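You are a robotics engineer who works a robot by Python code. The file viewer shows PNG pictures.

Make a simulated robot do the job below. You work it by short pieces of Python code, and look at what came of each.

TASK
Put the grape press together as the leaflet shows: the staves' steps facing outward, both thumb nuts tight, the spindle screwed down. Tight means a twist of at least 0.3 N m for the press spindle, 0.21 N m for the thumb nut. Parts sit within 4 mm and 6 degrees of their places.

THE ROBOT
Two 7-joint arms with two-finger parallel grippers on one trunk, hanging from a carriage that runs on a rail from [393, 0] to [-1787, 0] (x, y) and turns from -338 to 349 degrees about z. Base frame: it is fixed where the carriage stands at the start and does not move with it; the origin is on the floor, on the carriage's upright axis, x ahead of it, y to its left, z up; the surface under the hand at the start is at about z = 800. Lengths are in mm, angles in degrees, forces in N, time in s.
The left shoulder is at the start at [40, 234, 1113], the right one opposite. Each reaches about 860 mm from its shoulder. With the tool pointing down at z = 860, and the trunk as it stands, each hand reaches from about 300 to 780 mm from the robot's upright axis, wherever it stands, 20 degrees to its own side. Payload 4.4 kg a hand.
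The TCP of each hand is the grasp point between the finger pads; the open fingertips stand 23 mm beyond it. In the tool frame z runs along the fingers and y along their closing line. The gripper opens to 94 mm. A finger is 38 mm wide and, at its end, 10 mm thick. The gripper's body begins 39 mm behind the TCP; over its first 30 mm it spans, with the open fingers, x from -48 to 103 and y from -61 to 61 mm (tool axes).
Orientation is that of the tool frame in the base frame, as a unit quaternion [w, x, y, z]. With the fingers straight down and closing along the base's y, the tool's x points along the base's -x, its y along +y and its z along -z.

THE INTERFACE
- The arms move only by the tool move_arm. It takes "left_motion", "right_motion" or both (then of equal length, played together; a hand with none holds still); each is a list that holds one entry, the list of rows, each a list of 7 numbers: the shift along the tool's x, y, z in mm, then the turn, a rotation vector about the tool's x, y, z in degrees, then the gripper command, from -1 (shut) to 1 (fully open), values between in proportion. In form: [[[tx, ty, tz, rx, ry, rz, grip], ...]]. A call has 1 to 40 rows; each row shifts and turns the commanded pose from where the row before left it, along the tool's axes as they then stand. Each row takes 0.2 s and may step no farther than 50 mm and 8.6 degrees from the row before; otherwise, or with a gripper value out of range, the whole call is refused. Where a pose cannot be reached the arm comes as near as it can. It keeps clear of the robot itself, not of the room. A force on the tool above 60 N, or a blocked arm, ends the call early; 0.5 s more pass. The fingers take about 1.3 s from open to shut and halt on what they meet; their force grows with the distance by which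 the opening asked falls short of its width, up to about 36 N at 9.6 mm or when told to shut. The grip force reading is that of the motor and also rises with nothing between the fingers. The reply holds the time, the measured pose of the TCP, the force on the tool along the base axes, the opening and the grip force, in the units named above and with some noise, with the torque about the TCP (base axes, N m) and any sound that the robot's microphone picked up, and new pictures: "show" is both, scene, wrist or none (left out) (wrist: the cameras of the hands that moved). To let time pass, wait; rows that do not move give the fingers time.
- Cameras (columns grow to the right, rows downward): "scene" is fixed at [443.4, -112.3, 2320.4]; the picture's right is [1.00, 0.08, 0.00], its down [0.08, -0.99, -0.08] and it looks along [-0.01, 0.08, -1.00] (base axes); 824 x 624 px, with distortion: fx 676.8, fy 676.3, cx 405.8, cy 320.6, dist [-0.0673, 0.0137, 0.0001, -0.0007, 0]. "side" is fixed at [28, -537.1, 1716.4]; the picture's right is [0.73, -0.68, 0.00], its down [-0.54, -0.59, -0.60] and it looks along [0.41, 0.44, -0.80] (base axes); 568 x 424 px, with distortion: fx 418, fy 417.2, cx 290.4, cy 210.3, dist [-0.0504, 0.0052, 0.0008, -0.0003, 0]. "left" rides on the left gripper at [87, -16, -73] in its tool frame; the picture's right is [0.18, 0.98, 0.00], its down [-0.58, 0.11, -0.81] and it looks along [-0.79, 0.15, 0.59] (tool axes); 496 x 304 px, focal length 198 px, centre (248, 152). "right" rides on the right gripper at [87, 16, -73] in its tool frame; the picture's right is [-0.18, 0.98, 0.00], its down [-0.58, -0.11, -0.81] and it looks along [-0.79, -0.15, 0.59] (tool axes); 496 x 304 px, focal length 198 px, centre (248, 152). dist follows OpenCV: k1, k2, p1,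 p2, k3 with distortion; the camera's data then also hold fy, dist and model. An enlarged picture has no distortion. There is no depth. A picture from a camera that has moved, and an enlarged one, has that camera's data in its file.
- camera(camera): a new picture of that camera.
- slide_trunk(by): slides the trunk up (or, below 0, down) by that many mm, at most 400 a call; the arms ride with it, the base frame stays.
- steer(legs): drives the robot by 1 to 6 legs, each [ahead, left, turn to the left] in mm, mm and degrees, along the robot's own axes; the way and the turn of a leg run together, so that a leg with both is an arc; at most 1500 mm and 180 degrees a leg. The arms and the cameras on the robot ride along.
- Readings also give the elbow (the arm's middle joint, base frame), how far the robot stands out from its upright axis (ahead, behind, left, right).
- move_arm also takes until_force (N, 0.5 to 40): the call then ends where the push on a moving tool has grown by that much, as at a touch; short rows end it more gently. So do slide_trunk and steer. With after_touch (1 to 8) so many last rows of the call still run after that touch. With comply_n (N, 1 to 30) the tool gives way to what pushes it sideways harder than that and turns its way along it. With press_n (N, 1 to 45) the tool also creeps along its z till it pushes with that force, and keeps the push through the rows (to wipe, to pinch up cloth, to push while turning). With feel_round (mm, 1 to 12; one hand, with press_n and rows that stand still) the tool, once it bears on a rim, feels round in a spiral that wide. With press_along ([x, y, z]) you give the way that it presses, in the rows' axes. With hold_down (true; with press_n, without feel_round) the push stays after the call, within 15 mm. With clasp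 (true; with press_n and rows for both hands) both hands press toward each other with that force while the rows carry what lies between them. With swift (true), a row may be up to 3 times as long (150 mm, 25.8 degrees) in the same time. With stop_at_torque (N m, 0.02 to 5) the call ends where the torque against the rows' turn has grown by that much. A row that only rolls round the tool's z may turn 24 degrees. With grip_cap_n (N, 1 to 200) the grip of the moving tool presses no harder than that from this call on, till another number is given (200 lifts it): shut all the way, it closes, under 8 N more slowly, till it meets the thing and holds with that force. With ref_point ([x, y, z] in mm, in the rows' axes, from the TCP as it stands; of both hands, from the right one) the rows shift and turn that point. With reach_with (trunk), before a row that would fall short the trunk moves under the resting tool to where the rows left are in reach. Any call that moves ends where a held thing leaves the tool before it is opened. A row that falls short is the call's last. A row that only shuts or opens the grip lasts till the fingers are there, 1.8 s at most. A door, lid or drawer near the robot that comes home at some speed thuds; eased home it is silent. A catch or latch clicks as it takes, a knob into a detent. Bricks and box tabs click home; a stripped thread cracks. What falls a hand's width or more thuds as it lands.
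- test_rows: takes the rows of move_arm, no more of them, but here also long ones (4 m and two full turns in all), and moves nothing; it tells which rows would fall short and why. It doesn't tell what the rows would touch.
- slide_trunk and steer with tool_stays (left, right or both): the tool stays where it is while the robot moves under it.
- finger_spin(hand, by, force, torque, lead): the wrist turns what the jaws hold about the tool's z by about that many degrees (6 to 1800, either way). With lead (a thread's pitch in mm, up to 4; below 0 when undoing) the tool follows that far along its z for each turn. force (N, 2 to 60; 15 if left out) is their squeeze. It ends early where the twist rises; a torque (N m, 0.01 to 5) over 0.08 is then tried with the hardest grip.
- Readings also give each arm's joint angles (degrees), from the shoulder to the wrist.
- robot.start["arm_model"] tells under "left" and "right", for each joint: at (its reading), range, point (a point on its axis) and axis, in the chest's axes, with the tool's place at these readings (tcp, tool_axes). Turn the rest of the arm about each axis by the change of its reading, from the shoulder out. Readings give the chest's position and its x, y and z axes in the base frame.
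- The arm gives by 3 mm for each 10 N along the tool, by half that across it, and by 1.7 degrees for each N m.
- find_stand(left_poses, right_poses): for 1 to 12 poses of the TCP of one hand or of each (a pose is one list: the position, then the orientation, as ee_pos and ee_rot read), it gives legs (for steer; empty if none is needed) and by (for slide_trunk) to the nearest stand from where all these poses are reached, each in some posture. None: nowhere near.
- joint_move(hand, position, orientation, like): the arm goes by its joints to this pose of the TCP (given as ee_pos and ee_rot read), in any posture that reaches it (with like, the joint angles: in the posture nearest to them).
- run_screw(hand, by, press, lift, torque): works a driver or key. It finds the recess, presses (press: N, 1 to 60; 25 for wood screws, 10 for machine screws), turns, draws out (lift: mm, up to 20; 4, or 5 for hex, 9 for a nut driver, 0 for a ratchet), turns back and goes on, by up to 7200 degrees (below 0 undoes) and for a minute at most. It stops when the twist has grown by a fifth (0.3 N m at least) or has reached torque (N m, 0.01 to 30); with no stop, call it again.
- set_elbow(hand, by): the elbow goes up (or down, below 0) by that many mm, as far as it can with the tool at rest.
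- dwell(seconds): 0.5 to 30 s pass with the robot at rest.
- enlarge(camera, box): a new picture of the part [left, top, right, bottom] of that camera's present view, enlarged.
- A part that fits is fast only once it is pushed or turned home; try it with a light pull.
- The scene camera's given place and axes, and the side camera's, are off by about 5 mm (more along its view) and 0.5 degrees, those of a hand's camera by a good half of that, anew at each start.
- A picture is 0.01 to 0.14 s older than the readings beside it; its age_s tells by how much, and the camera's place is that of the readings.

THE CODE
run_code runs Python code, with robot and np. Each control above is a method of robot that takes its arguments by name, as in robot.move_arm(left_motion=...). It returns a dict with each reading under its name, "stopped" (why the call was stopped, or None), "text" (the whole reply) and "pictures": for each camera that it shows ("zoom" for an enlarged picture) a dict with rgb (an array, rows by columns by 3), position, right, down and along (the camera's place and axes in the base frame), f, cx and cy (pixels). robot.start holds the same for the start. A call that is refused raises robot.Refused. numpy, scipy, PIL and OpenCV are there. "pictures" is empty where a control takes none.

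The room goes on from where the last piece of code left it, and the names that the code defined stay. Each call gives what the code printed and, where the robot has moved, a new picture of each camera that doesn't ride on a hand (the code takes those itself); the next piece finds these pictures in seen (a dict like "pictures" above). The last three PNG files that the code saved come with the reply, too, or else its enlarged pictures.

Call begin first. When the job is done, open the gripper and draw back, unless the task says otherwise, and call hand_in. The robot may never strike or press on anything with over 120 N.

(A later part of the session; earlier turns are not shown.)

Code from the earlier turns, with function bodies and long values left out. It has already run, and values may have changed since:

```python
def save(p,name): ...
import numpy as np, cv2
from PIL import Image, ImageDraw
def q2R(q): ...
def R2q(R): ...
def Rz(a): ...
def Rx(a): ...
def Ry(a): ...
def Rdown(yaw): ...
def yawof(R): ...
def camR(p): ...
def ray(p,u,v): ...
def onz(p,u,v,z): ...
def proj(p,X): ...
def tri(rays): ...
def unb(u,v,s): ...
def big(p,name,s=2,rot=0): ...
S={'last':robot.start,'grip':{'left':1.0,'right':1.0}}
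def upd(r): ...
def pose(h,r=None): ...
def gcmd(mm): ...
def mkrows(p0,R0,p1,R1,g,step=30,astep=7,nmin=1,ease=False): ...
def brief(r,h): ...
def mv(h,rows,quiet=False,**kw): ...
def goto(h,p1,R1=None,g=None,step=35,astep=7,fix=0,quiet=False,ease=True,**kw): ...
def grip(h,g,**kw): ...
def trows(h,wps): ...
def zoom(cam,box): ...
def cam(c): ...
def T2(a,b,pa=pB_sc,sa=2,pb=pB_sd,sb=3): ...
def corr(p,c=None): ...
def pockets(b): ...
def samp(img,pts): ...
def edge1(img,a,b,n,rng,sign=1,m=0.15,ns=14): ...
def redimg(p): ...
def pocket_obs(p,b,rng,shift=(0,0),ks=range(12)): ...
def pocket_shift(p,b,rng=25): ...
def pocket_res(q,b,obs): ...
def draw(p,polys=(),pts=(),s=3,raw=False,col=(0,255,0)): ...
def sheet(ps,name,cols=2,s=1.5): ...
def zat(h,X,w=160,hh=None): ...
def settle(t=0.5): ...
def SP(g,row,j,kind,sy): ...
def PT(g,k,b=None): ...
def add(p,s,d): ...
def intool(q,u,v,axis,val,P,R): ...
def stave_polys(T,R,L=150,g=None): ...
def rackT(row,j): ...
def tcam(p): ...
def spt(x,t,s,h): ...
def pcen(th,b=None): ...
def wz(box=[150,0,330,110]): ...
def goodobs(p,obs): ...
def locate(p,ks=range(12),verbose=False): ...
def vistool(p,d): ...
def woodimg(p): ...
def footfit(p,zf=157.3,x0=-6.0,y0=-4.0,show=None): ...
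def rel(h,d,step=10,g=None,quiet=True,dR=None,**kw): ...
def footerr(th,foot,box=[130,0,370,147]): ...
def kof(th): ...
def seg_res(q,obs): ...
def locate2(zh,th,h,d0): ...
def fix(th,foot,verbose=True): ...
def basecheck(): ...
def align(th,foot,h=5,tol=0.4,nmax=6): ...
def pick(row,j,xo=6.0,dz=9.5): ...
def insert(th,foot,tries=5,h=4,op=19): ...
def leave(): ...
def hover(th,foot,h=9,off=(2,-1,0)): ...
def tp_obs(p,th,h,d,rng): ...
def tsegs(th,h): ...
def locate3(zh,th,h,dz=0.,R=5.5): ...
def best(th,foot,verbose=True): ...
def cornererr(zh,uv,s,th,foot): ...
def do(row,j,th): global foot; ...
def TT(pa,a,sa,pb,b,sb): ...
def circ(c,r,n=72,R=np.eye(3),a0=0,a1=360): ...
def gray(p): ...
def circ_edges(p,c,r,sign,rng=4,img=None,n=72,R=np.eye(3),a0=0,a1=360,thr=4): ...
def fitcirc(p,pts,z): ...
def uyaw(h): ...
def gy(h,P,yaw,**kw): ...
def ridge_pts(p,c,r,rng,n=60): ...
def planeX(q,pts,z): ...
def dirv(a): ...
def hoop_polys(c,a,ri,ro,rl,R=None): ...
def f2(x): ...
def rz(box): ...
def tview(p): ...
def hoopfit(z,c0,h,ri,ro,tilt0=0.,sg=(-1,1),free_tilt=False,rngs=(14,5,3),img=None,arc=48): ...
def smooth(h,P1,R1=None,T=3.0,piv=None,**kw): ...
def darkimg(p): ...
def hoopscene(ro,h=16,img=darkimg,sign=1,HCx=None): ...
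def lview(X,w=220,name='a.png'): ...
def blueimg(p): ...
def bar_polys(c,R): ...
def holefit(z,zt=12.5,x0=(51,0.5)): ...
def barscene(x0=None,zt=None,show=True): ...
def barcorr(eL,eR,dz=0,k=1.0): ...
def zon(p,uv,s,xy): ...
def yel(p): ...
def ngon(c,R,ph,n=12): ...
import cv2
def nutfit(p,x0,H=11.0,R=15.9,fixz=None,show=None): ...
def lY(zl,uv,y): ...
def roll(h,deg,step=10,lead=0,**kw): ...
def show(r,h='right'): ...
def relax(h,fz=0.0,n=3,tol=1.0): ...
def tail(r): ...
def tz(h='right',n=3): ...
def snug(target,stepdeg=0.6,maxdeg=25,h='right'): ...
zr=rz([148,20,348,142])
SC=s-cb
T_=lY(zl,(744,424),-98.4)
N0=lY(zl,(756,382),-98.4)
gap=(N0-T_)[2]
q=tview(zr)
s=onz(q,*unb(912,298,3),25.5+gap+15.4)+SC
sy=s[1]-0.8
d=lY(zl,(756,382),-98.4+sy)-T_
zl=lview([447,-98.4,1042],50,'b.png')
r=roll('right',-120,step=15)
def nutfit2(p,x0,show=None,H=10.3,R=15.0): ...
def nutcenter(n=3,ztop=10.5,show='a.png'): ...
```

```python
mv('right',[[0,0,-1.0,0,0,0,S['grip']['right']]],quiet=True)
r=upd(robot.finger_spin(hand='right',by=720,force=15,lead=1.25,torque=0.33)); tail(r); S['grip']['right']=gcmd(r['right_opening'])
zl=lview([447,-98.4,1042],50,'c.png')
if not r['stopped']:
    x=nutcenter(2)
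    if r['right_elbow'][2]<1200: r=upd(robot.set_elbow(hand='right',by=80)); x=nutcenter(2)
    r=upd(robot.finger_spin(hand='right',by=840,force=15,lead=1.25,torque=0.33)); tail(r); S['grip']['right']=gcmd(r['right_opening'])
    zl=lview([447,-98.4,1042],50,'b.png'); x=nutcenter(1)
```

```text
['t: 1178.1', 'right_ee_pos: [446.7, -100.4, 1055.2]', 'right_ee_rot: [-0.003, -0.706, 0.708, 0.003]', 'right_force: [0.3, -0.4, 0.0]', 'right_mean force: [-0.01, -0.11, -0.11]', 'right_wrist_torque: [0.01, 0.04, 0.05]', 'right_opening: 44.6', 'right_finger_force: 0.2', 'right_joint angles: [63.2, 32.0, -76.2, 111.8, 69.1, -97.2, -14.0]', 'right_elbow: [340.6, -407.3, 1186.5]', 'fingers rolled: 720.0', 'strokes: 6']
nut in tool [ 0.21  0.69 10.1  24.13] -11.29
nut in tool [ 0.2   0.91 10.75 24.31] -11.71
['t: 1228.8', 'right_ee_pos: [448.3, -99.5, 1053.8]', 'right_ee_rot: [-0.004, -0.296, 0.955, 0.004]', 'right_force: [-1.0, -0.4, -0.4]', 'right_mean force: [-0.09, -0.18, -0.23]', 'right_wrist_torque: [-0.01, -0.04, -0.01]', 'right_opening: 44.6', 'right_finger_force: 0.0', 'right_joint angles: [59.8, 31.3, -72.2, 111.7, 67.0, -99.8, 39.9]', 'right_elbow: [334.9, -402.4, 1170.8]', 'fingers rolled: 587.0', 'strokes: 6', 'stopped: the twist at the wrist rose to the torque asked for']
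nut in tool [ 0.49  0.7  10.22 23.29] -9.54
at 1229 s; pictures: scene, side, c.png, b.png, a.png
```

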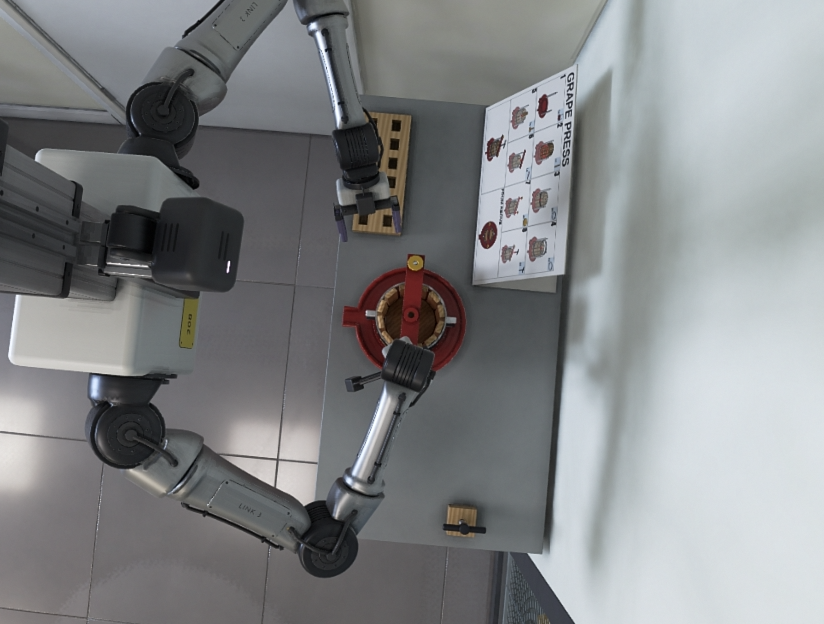

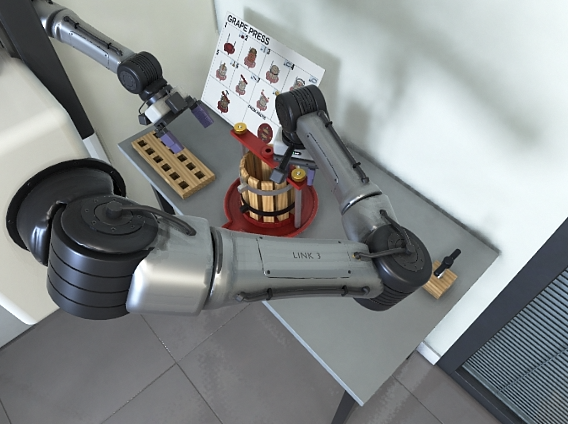

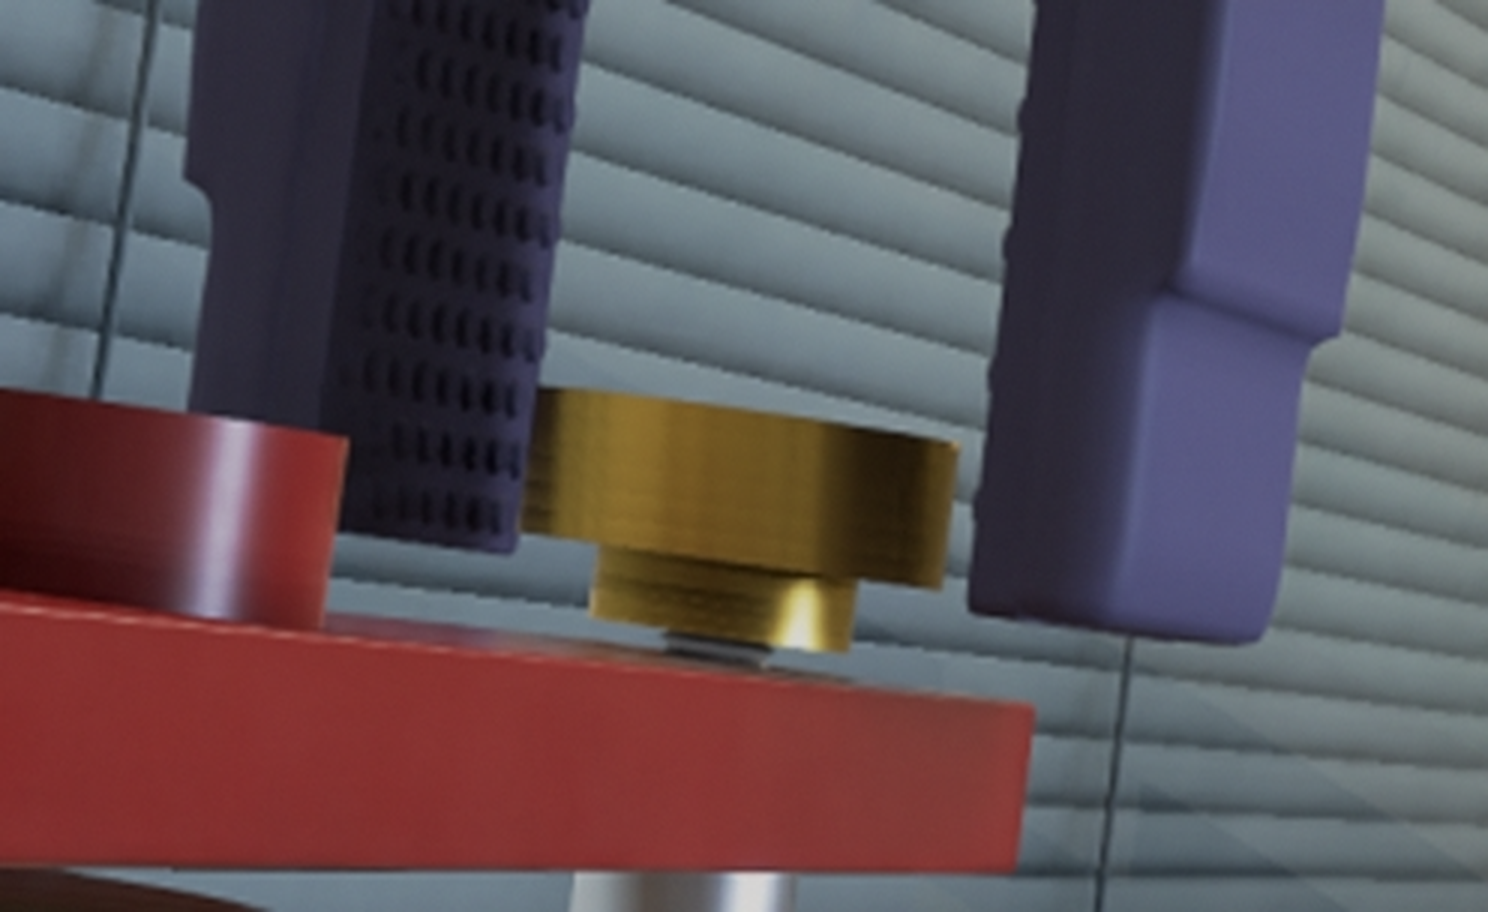

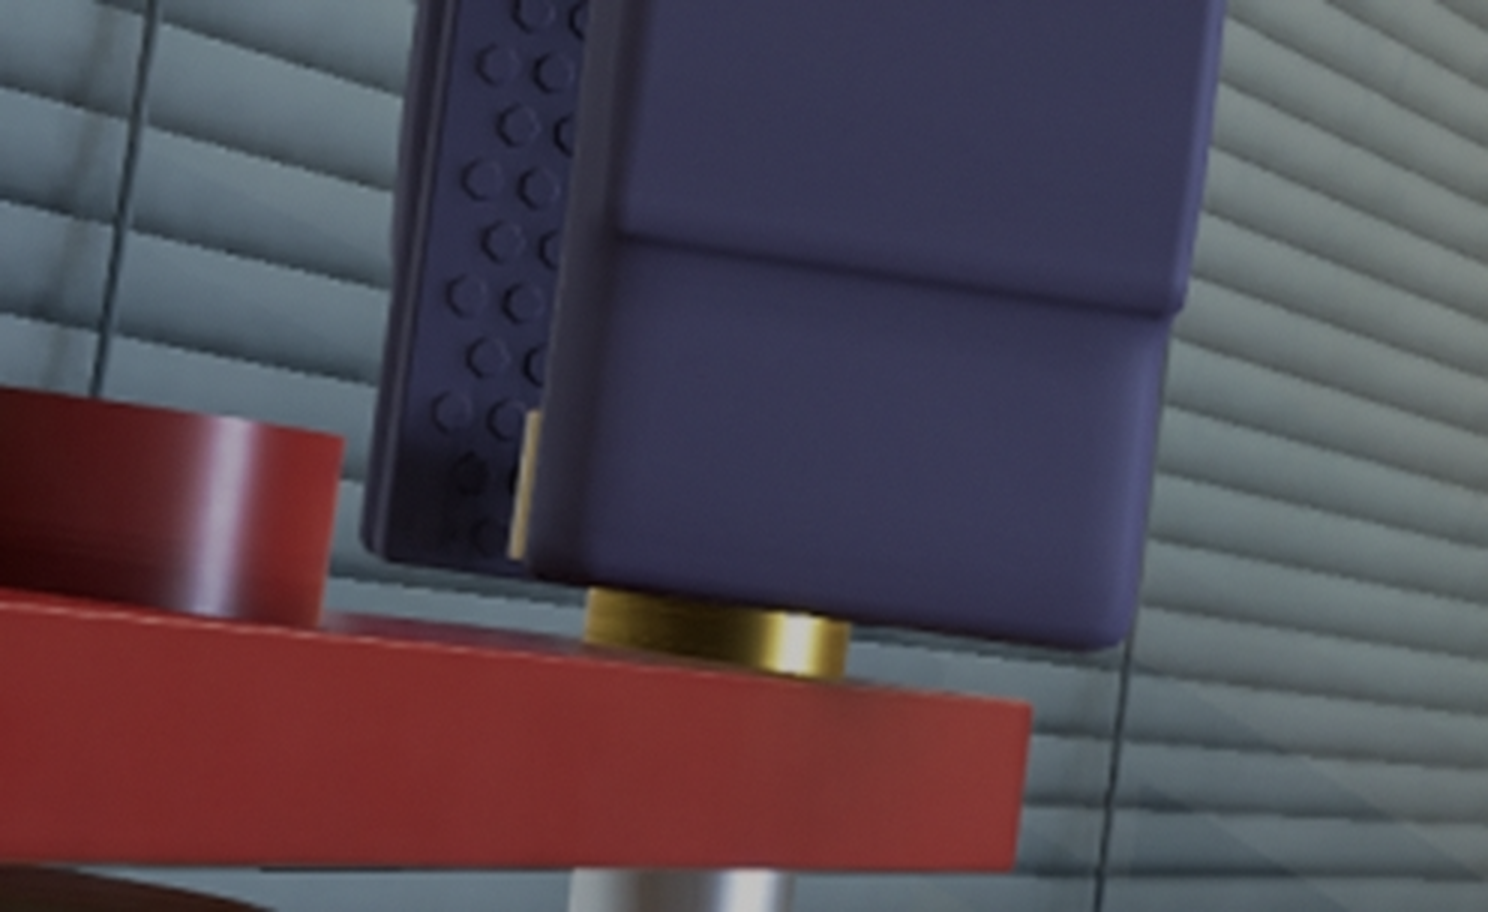

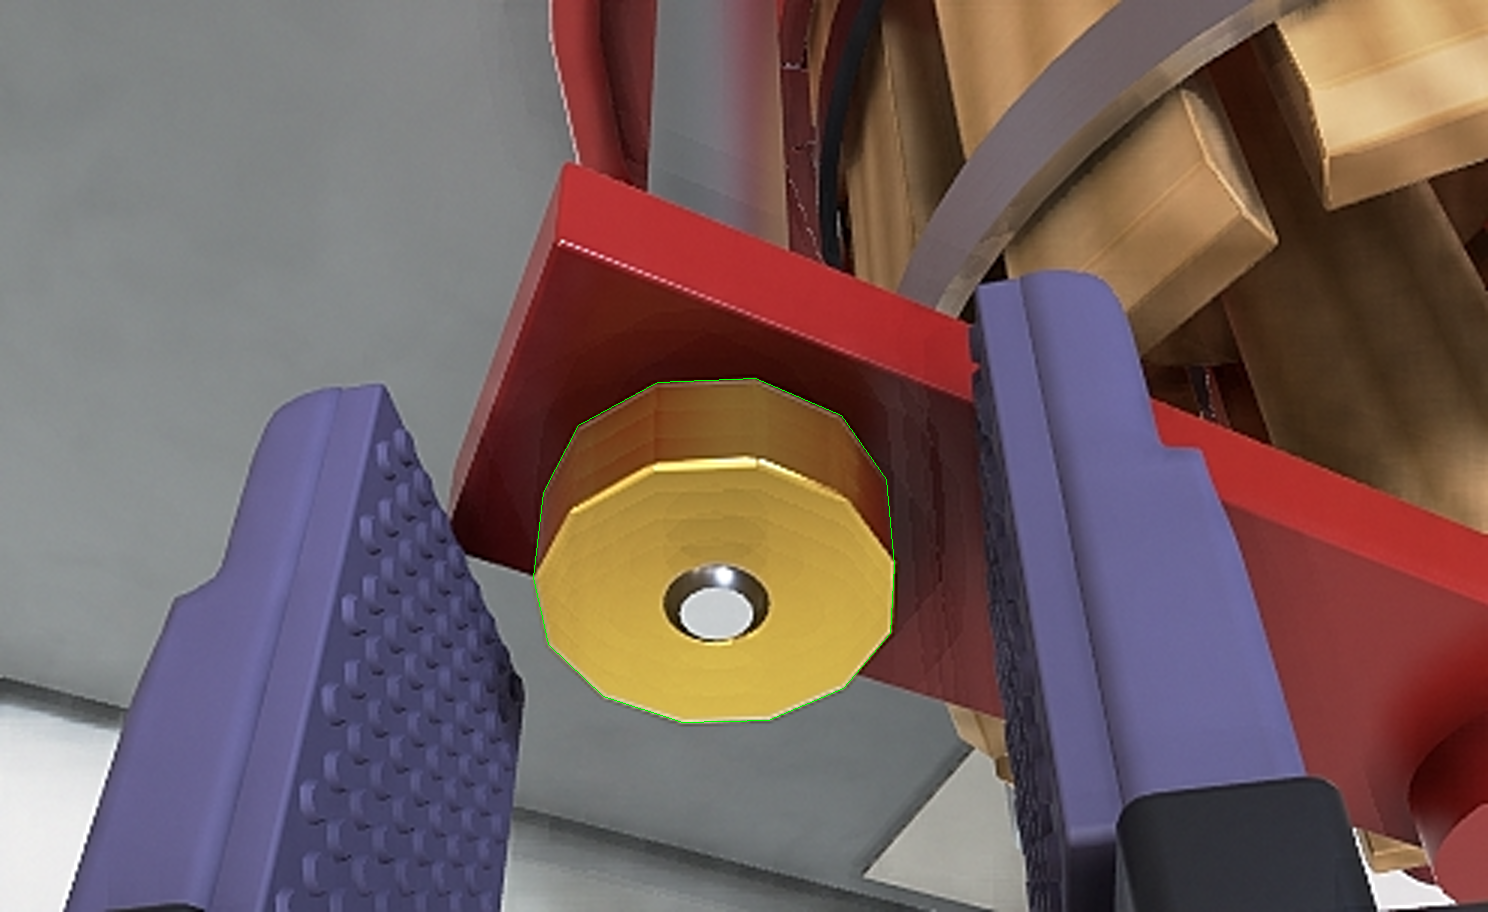

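```python
r=upd(robot.set_elbow(hand='right',by=100))
r=roll('right',-60+8.3,step=10,quiet=True); settle(0.5); x0=nutcenter(3); y0=yawof(pose('right')[1])
r=grip('right',-1.0)
r=mv('right',[[0,0,0,0,0,1.2,-1]]*25,stop_at_torque=0.35); tail(r)
r=grip('right',gcmd(45)); settle(0.5); x=nutcenter(1); y1=yawof(pose('right')[1]); print('tool turned',y0-y1,'nut turned',y0-y1+((x[3]-x0[3]+15)%30-15))
```

```text
nut in tool [ 0.49  0.94 10.71 14.92] -11.09
nut in tool [ 0.47  0.87 10.59 15.02] -10.87
nut in tool [-0.61  1.01 10.63 14.76] -10.77
t=1234.7 right p=[ 447.8  -99.8 1054. ] yaw=86.1 tilt=0.8 F=[-0.3, 0.7, 0.6] T=[-0.01, 0.03, 0.04] op=27.6 gf=35.6
t=1236.8 right p=[ 446.7 -101.  1053.6] yaw=78.6 tilt=0.4 F=[1.2, -0.3, 0.7] T=[0.02, 0.0, -0.1] op=27.1 gf=35.6 STOP:stopped in row 8 (right hand): the torque grew by the amount asked; the commanded pose is now the measured one
['t: 1236.8', 'right_ee_pos: [446.7, -101.0, 1053.6]', 'right_ee_rot: [0.001, -0.633, 0.774, 0.003]', 'right_force: [1.2, -0.3, 0.7]', 'right_wrist_torque: [0.02, 0.0, -0.1]', 'right_opening: 27.1', 'right_finger_force: 35.6', 'right_joint angles: [82.2, 32.7, -100.4, 111.9, 78.6, -78.7, 2.3]', 'right_elbow: [370.1, -409.1, 1283.1]', "right joints allow a turn about the tool's z of: [170.0, -170.0]", 'stopped in row 8 (right hand): the torque grew by the amount asked; the commanded pose is now the measured one']
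t=1237.5 right p=[ 446.7 -101.  1053.6] yaw=79.0 tilt=0.3 F=[-0.4, 0.0, -0.6] T=[0.02, 0.05, 0.01] op=44.8 gf=0.0
nut in tool [-0.15  0.66 10.49  8.22] -10.86
tool turned 7.144914788520666 nut turned 0.5969981027544371
at 1238 s; pictures: scene, side, a.png
```

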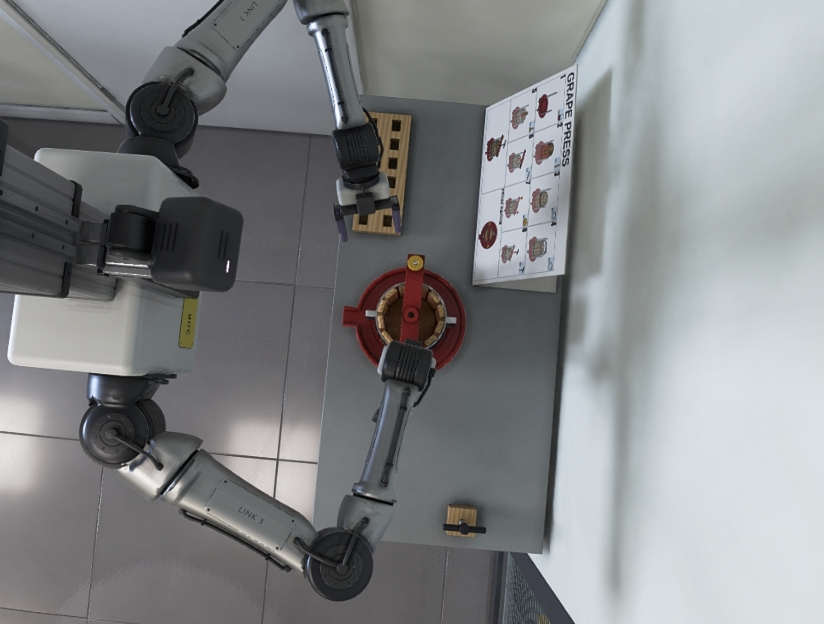

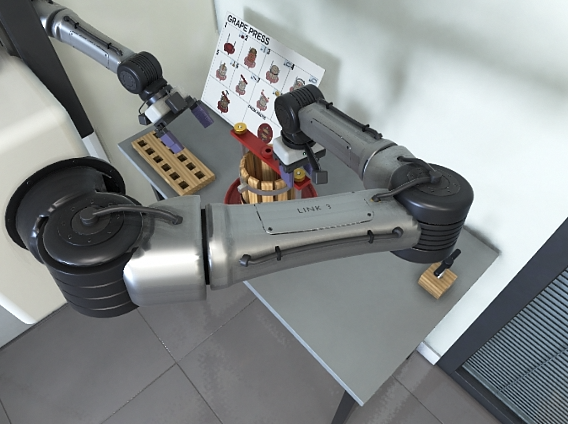

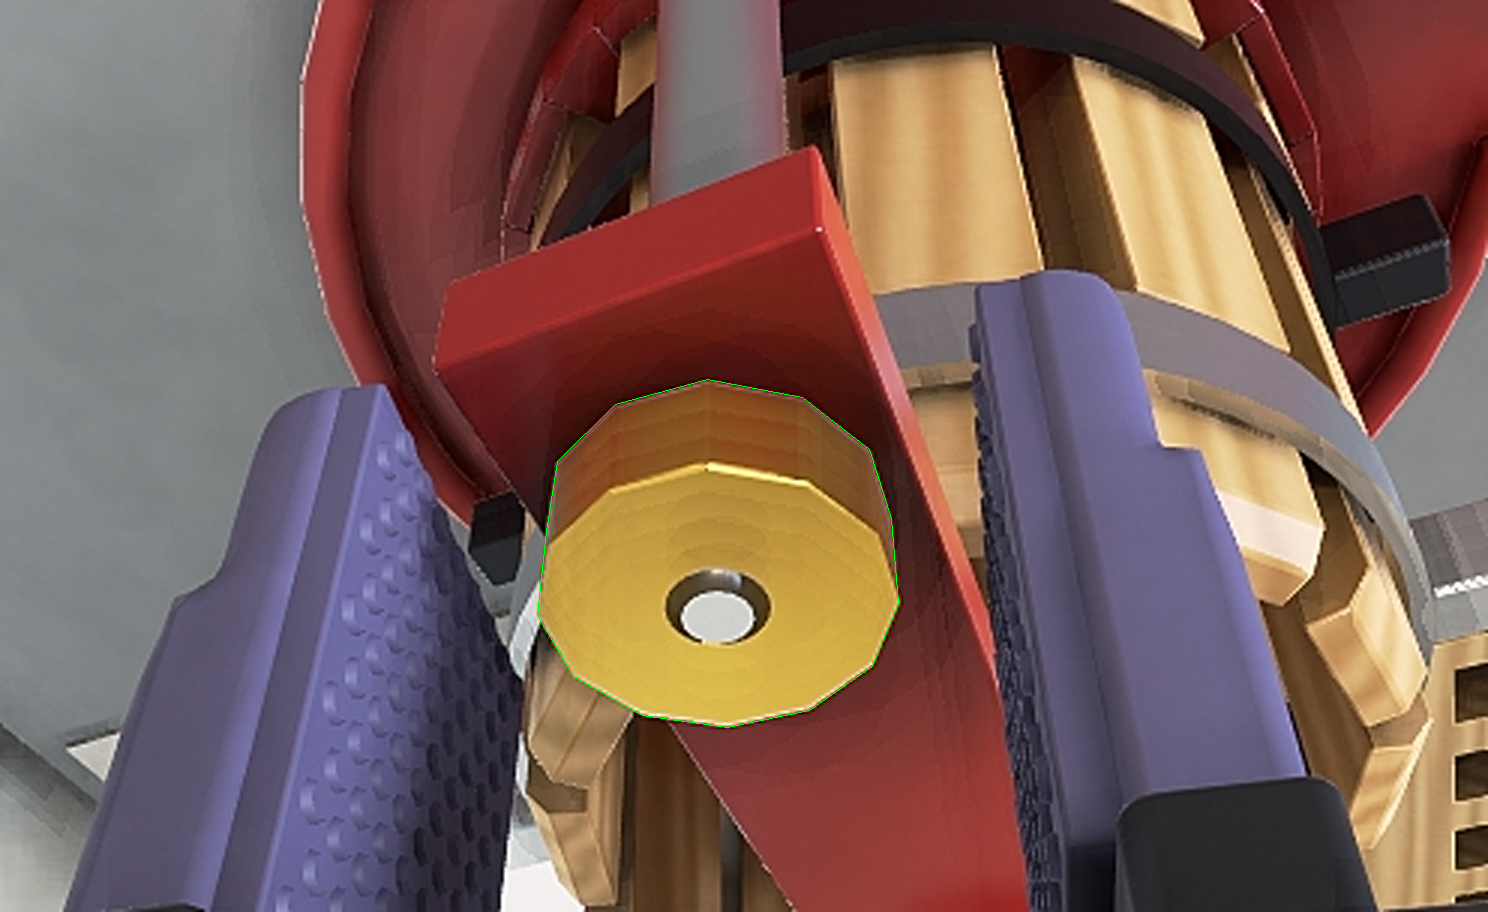

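```python
r=rel('right',[0,0,70],step=15,quiet=False)
r=gy('right',[520,-300,1100],30)
z2=zat('scene',[597,-423,905],70)
r=gy('right',[597,-422.7,1020],0)
r=goto('right',[597,-422.7,955],0); settle(0.5)
zr=rz([148,10,348,132]); big(zr,'a.png',3); big(z2,'c.png',1.5); print(pose('right')[0])
```

```text
t=1239.4 right p=[ 446.6 -100.6 1123.7] yaw=79.1 tilt=0.5 F=[-0.4, -0.5, -0.1] T=[0.04, 0.02, -0.03] op=44.8 gf=0.0
t=1241.8 right p=[ 519.5 -300.5 1099.6] yaw=29.7 tilt=0.2 F=[-0.9, 0.1, -0.9] T=[-0.01, 0.04, 0.02] op=44.8 gf=0.1
t=1243.7 right p=[ 597.3 -424.  1021.4] yaw=0.1 tilt=0.5 F=[0.6, -0.1, -1.1] T=[-0.02, -0.01, 0.0] op=44.8 gf=0.1
t=1245.0 right p=[ 597.3 -420.9  954.3] yaw=0.1 tilt=0.1 F=[0.2, -0.2, -0.3] T=[0.02, -0.01, -0.02] op=44.8 gf=0.0
[ 597.2 -420.5  954.6]
at 1245 s; pictures: scene, side, a.png, c.png
```

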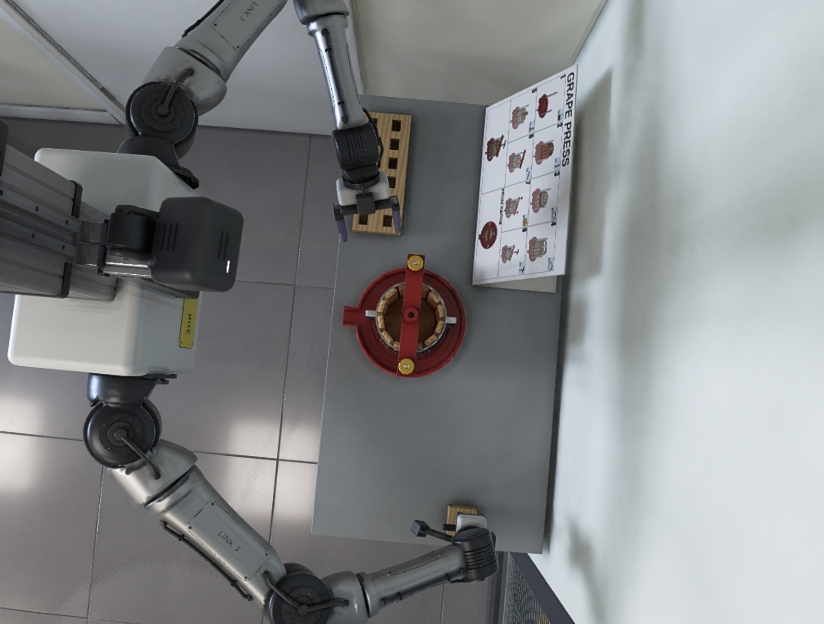

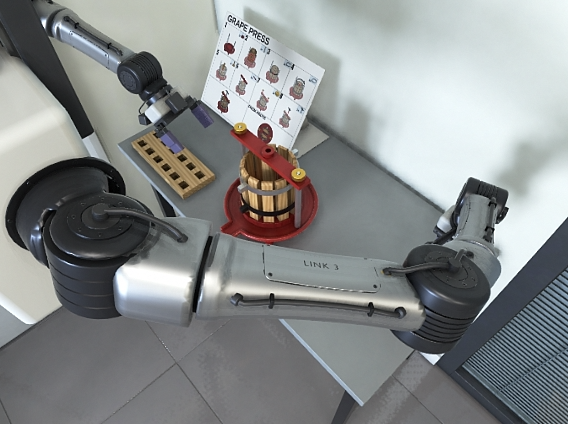

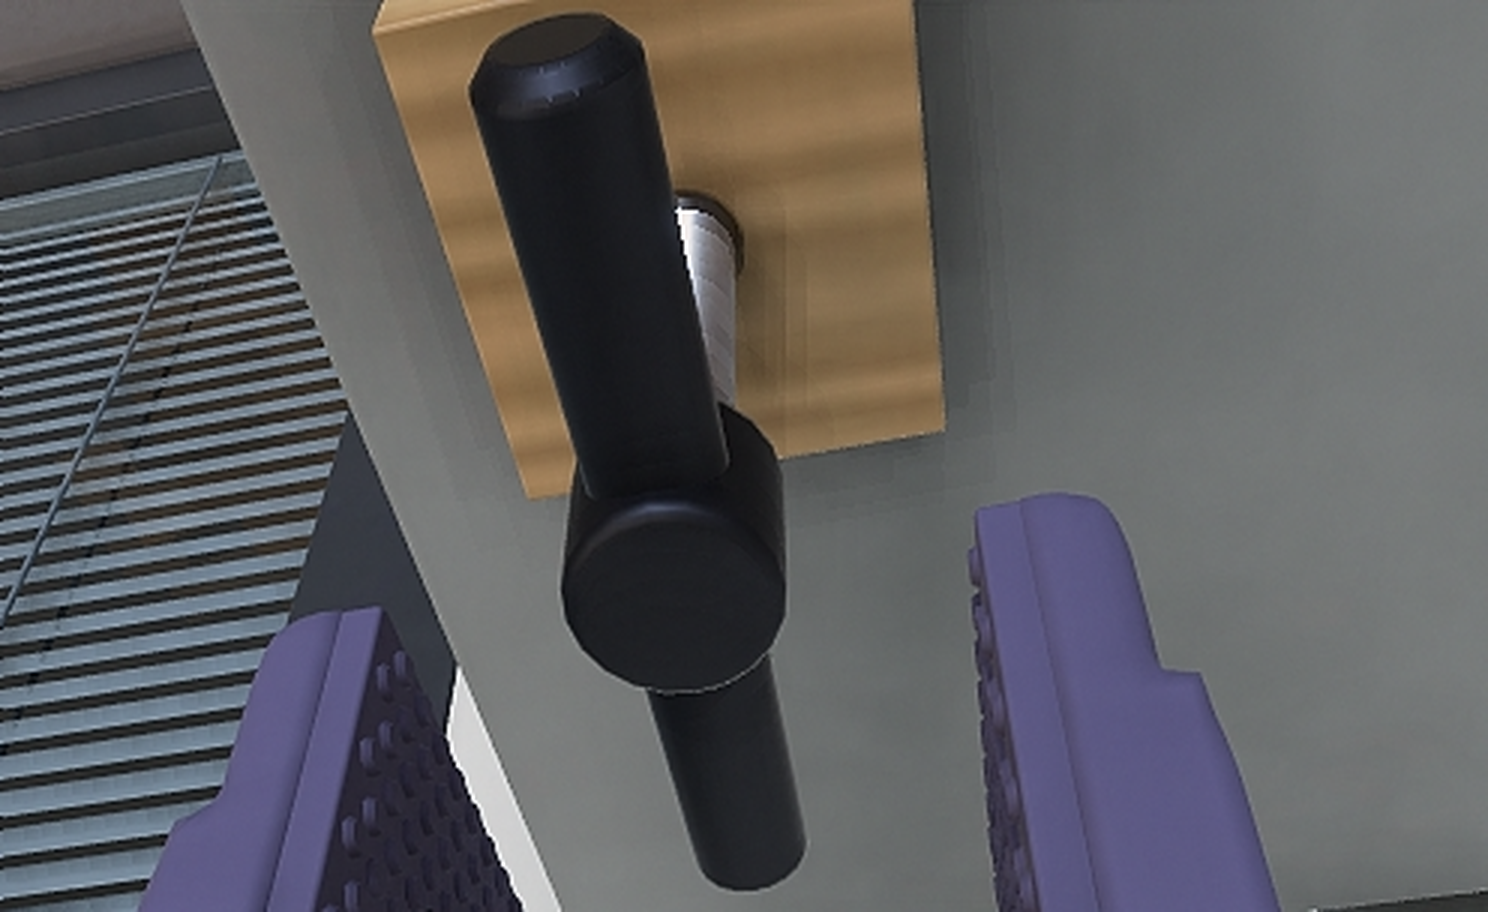

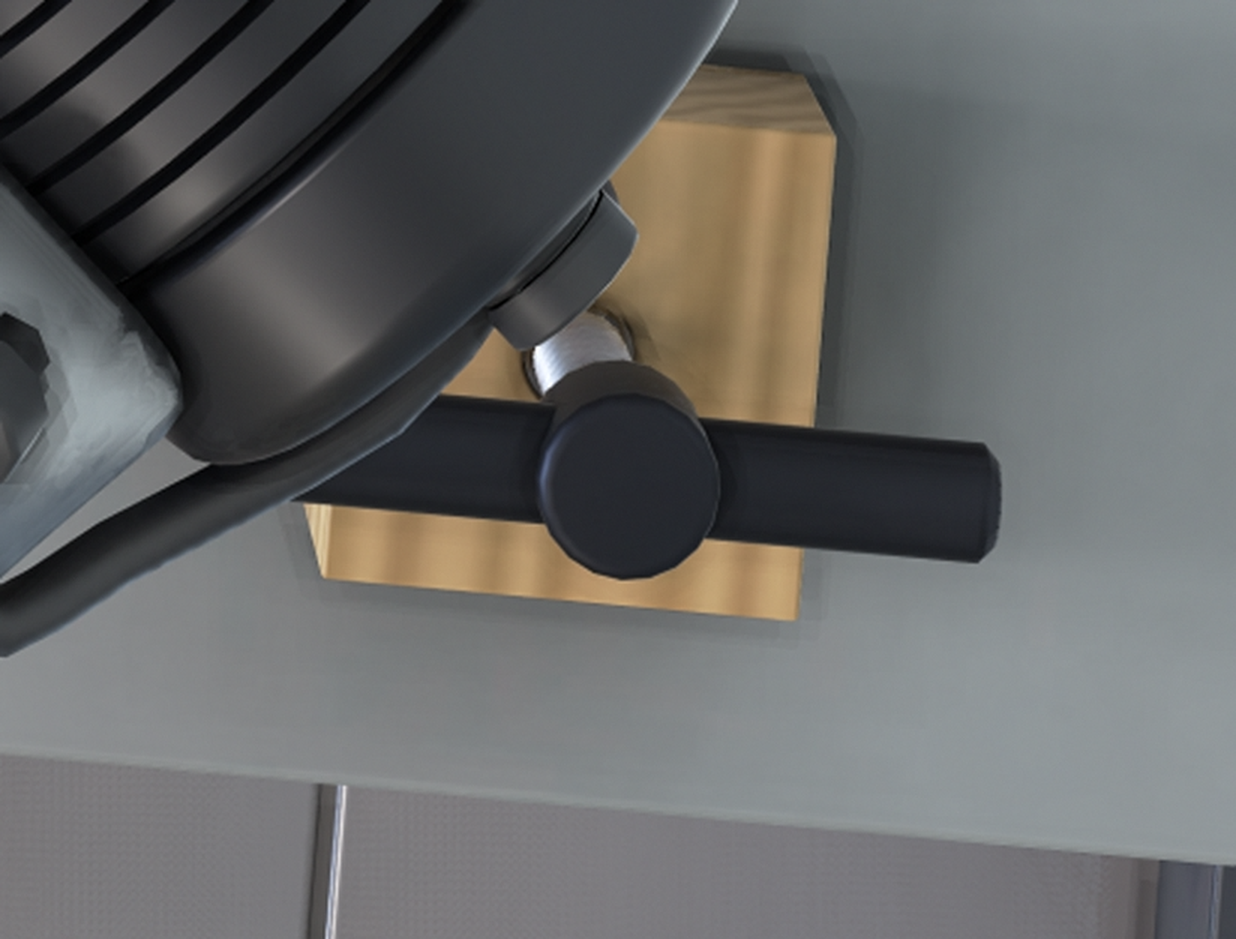

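```python
from scipy.ndimage import map_coordinates
from scipy.optimize import minimize
A24=np.radians(np.arange(0,360,10))
SP=dict(R=11.0,top=11.0,bot=11.0,r=7.0,L=45.0)
def sphulls(q,x,SP):
    c=np.array(x[:3]); a=np.radians(x[3]); e=np.array([np.cos(a),np.sin(a),0]); f=np.array([-e[1],e[0],0]); k=np.array([0,0,1.])
    ring=lambda o,r,u,v: o+r*(np.cos(A24)[:,None]*u+np.sin(A24)[:,None]*v)
    hub=np.r_[ring(c-k*(SP['top']-1),SP['R'],e,f),ring(c-k*SP['top'],SP['R']-1,e,f),ring(c+k*SP['bot'],SP['R'],e,f)]
    han=np.concatenate([ring(c+s*e*(SP['L']-d),SP['r']-2+d,f,k) for s in(1,-1) for d in(0,2)])
    return [cv2.convexHull(np.array(proj(q,P),np.float32))[:,0,:] for P in(hub,han)]
def spfit(p,x0,show=None,free=False,rng=3,arng=0):
    q=tview(p); a=cv2.GaussianBlur(p['rgb'].astype(np.float32),(0,0),0.7).max(-1); a=np.minimum(a,110); Hh,W=a.shape
    def sp(x): return dict(SP,R=x[4],top=x[5],bot=x[6],r=x[7]) if len(x)>4 else SP
    def score(x):
        hs=sphulls(q,x,sp(x)); tot=0; N=0
        for i,h in enumerate(hs):
            Bq=np.roll(h,-1,0); L=np.linalg.norm(Bq-h,axis=1); cs=np.r_[0,np.cumsum(L)]; s=np.linspace(0,cs[-1],120,endpoint=False); j=np.searchsorted(cs,s,'right')-1
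            D=(Bq-h)[j]/L[j,None]; P=h[j]+D*(s-cs[j])[:,None]; n=np.c_[D[:,1],-D[:,0]]; n*=np.sign(((P-h.mean(0))*n).sum(1))[:,None]
            f=lambda Q: map_coordinates(a,[Q[:,1],Q[:,0]],order=1,mode='nearest')
            d=f(P+1.2*n)-f(P-1.2*n); d=np.sqrt(np.maximum(d,0)); tot+=d.sum(); N+=120
        return -tot/N
    C=[[x0[0]+dx,x0[1]+dy,x0[2],x0[3]+da] for dx in np.arange(-rng,rng+.1,0.75) for dy in np.arange(-rng,rng+.1,0.75) for da in np.arange(-arng,arng+.1,2)]
    C.sort(key=score); ext=[SP[k] for k in('R','top','bot','r')] if free else []
    st=[.4,.4,.8,1]+[.3,.8,.8,.2][:len(ext)]
    best=min((minimize(score,c+ext,method='Nelder-Mead',options=dict(initial_simplex=np.r_[[c+ext],np.array(c+ext)+np.diag(st)],xatol=0.02,fatol=1e-3,maxfev=1500)) for c in C[:3]),key=lambda s:s.fun); x=best.x
    if show:
        im=cv2.resize(p['rgb'],None,fx=3,fy=3,interpolation=cv2.INTER_CUBIC)
        for h in sphulls(q,x,sp(x)): cv2.polylines(im,[((h+0.5)*3-0.5).round().astype(np.int32)],True,(0,255,0),1)
        Image.fromarray(im).save(show)
    return x,round(best.fun,2)
zr=rz([123,0,373,153])
for zc in (49,51):
    print(spfit(zr,[0,-2,zc,0],show='a.png',free=True))
print(TT(zr,tuple(np.array(proj(tview(zr),[[0,-2,40]])[0])*3+1),3,z2,(629,487),1.5))
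```

```text
(array([-0.48, -4.04, 51.37,  0.53, 10.78,  8.99, 10.14,  6.68]), np.float64(-6.11))
(array([-0.45, -4.02, 51.37,  0.53, 10.76,  9.05, 10.13,  6.66]), np.float64(-6.11))
(array([ 596.64, -422.28,  915.78]), 0.3)
at 1245 s; pictures: a.png
```

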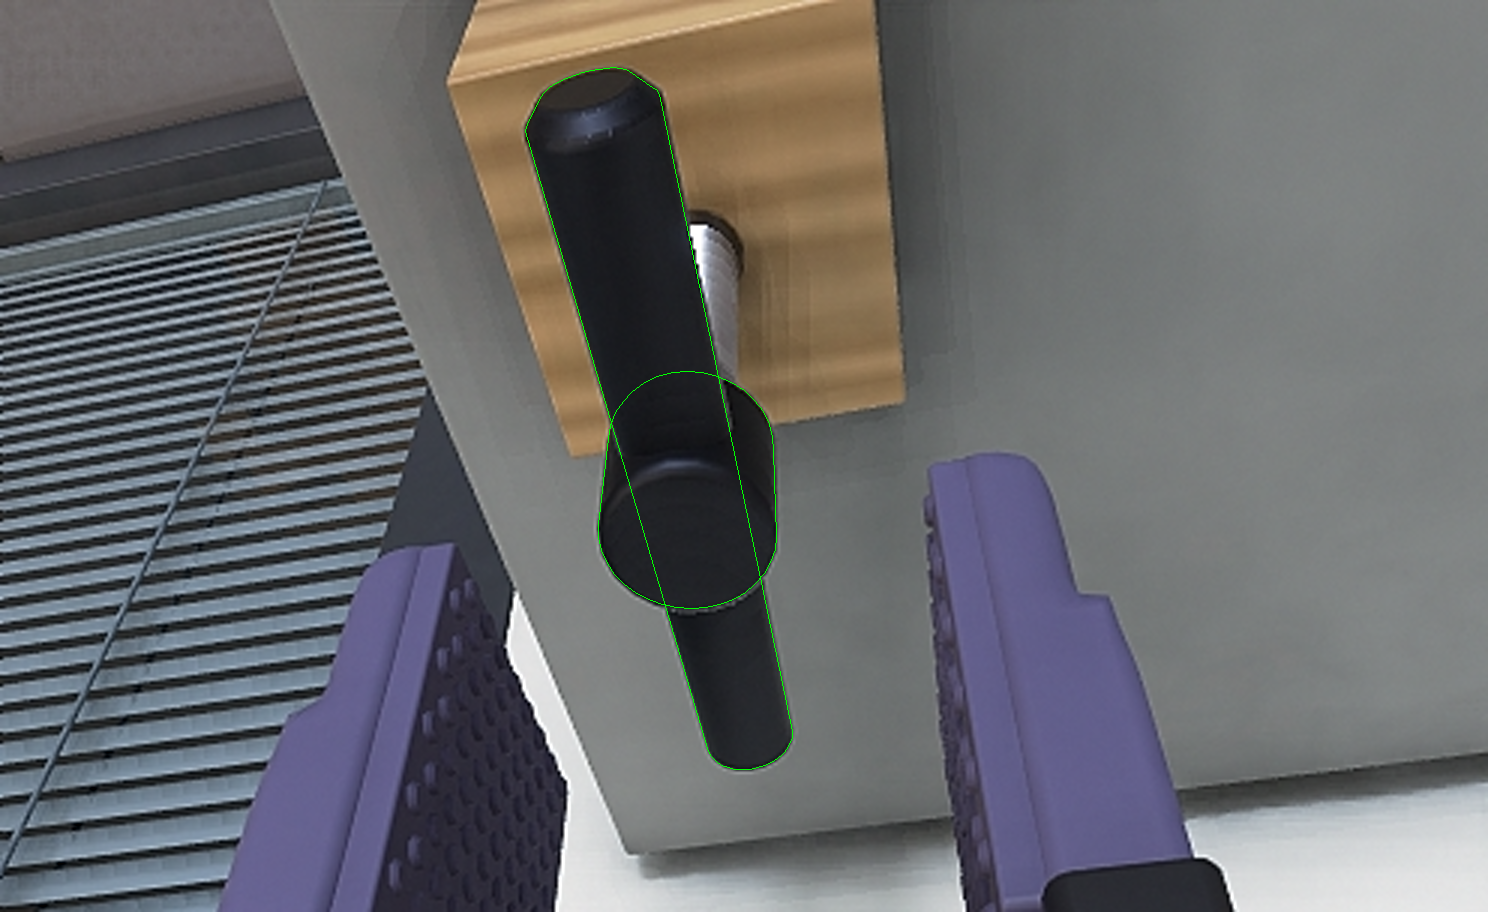

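```python
SP=dict(R=10.8,top=9.5,bot=10.1,r=6.7,L=45.0)
r=rel('right',[0.3,-4.8,0]); r=rel('right',[0,0,-41.4],step=5,until_force=2.5,quiet=False); settle(0.5)
def spcenter(n=3,zc=10.0,show='a.png',arng=0,rng=2.25):
    for i in range(n):
        zr=rz([123,20,373,173]); x,e=spfit(zr,[0,0.8,zc,0],show=show,arng=arng,rng=rng); print('spindle in tool',x,e)
        d=np.array([x[0]+0.2,x[1]-0.8,x[2]-zc])
        if np.abs(d).max()>4 or e>-4: print('doubtful fit'); break
        if i==n-1 or (np.abs(d[:2]).max()<0.5 and abs(d[2])<1.2): break
        mv('right',[[*map(float,d*0.8),0,0,0,S['grip']['right']]],quiet=True); settle(0.5)
    return x
x=spcenter(1)
```

```text
t=1248.2 right p=[ 598.4 -424.6  913.8] yaw=0.1 tilt=0.1 F=[0.3, -0.8, -0.3] T=[0.0, -0.03, 0.02] op=44.8 gf=0.0
spindle in tool [ 0.12  0.8  10.29  0.51] -5.94
at 1249 s; pictures: scene, side, a.png
```

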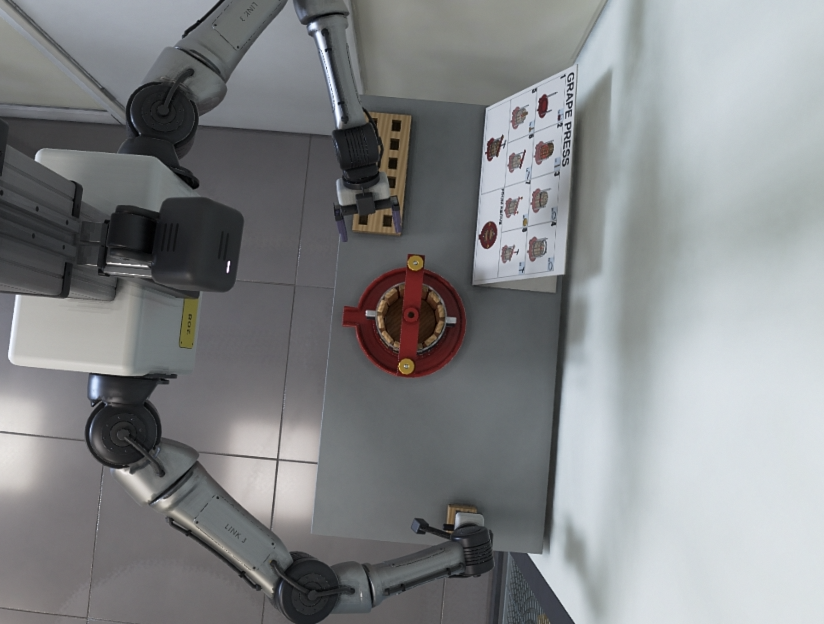

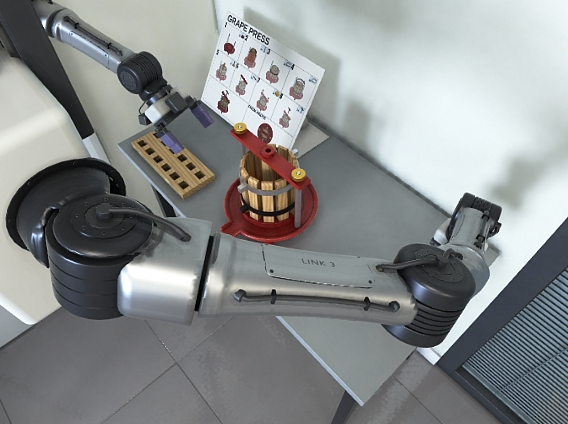

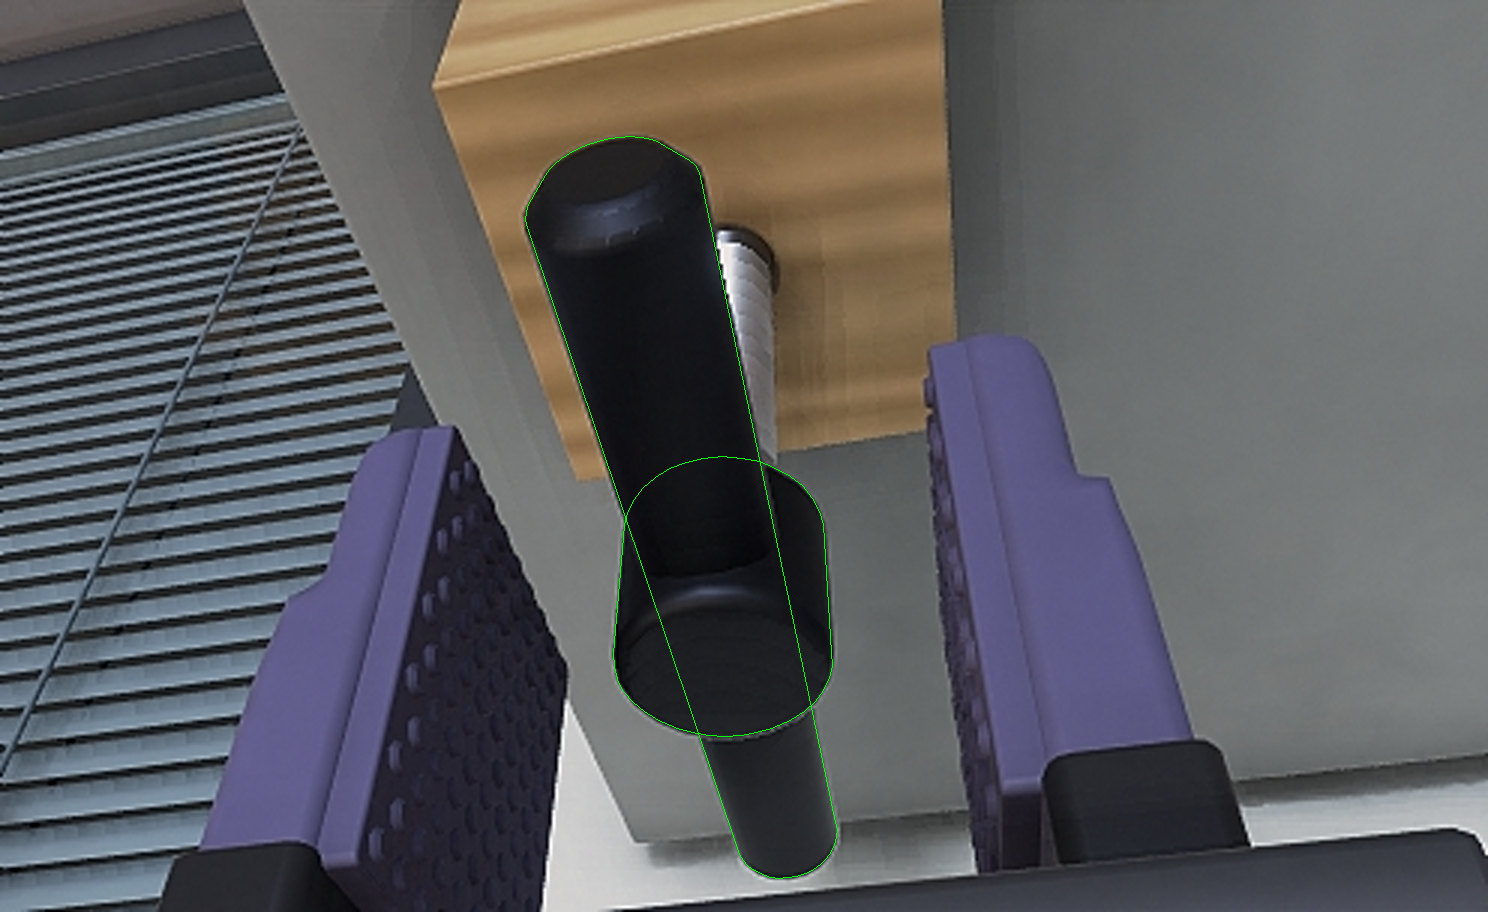

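```python
r=grip('right',-1.0)
r=rel('right',[0,0,8],step=1.5,until_force=6,quiet=False); print(settle(0.6)['right_mean force'])
r=rel('right',[0,0,50],step=4,until_force=3,quiet=False); print(settle(0.6)['right_mean force'])
x=spcenter(1)
```

```text
t=1249.7 right p=[ 598.5 -424.8  914. ] yaw=0.2 tilt=0.0 F=[0.6, -0.4, 0.1] T=[-0.02, -0.01, 0.0] op=21.0 gf=35.8
t=1251.4 right p=[ 597.6 -425.   921. ] yaw=0.1 tilt=0.0 F=[0.5, 0.3, -1.5] T=[0.0, 0.01, -0.04] op=21.0 gf=35.8
[0.27, 0.17, -2.0]
t=1255.1 right p=[ 597.8 -426.1  971.2] yaw=0.2 tilt=0.1 F=[0.7, -0.7, -1.8] T=[-0.03, -0.02, 0.0] op=21.0 gf=35.6
[0.34, -0.41, -2.36]
spindle in tool [-0.    0.66 10.44  0.31] -4.01
at 1256 s; pictures: scene, side, a.png
```

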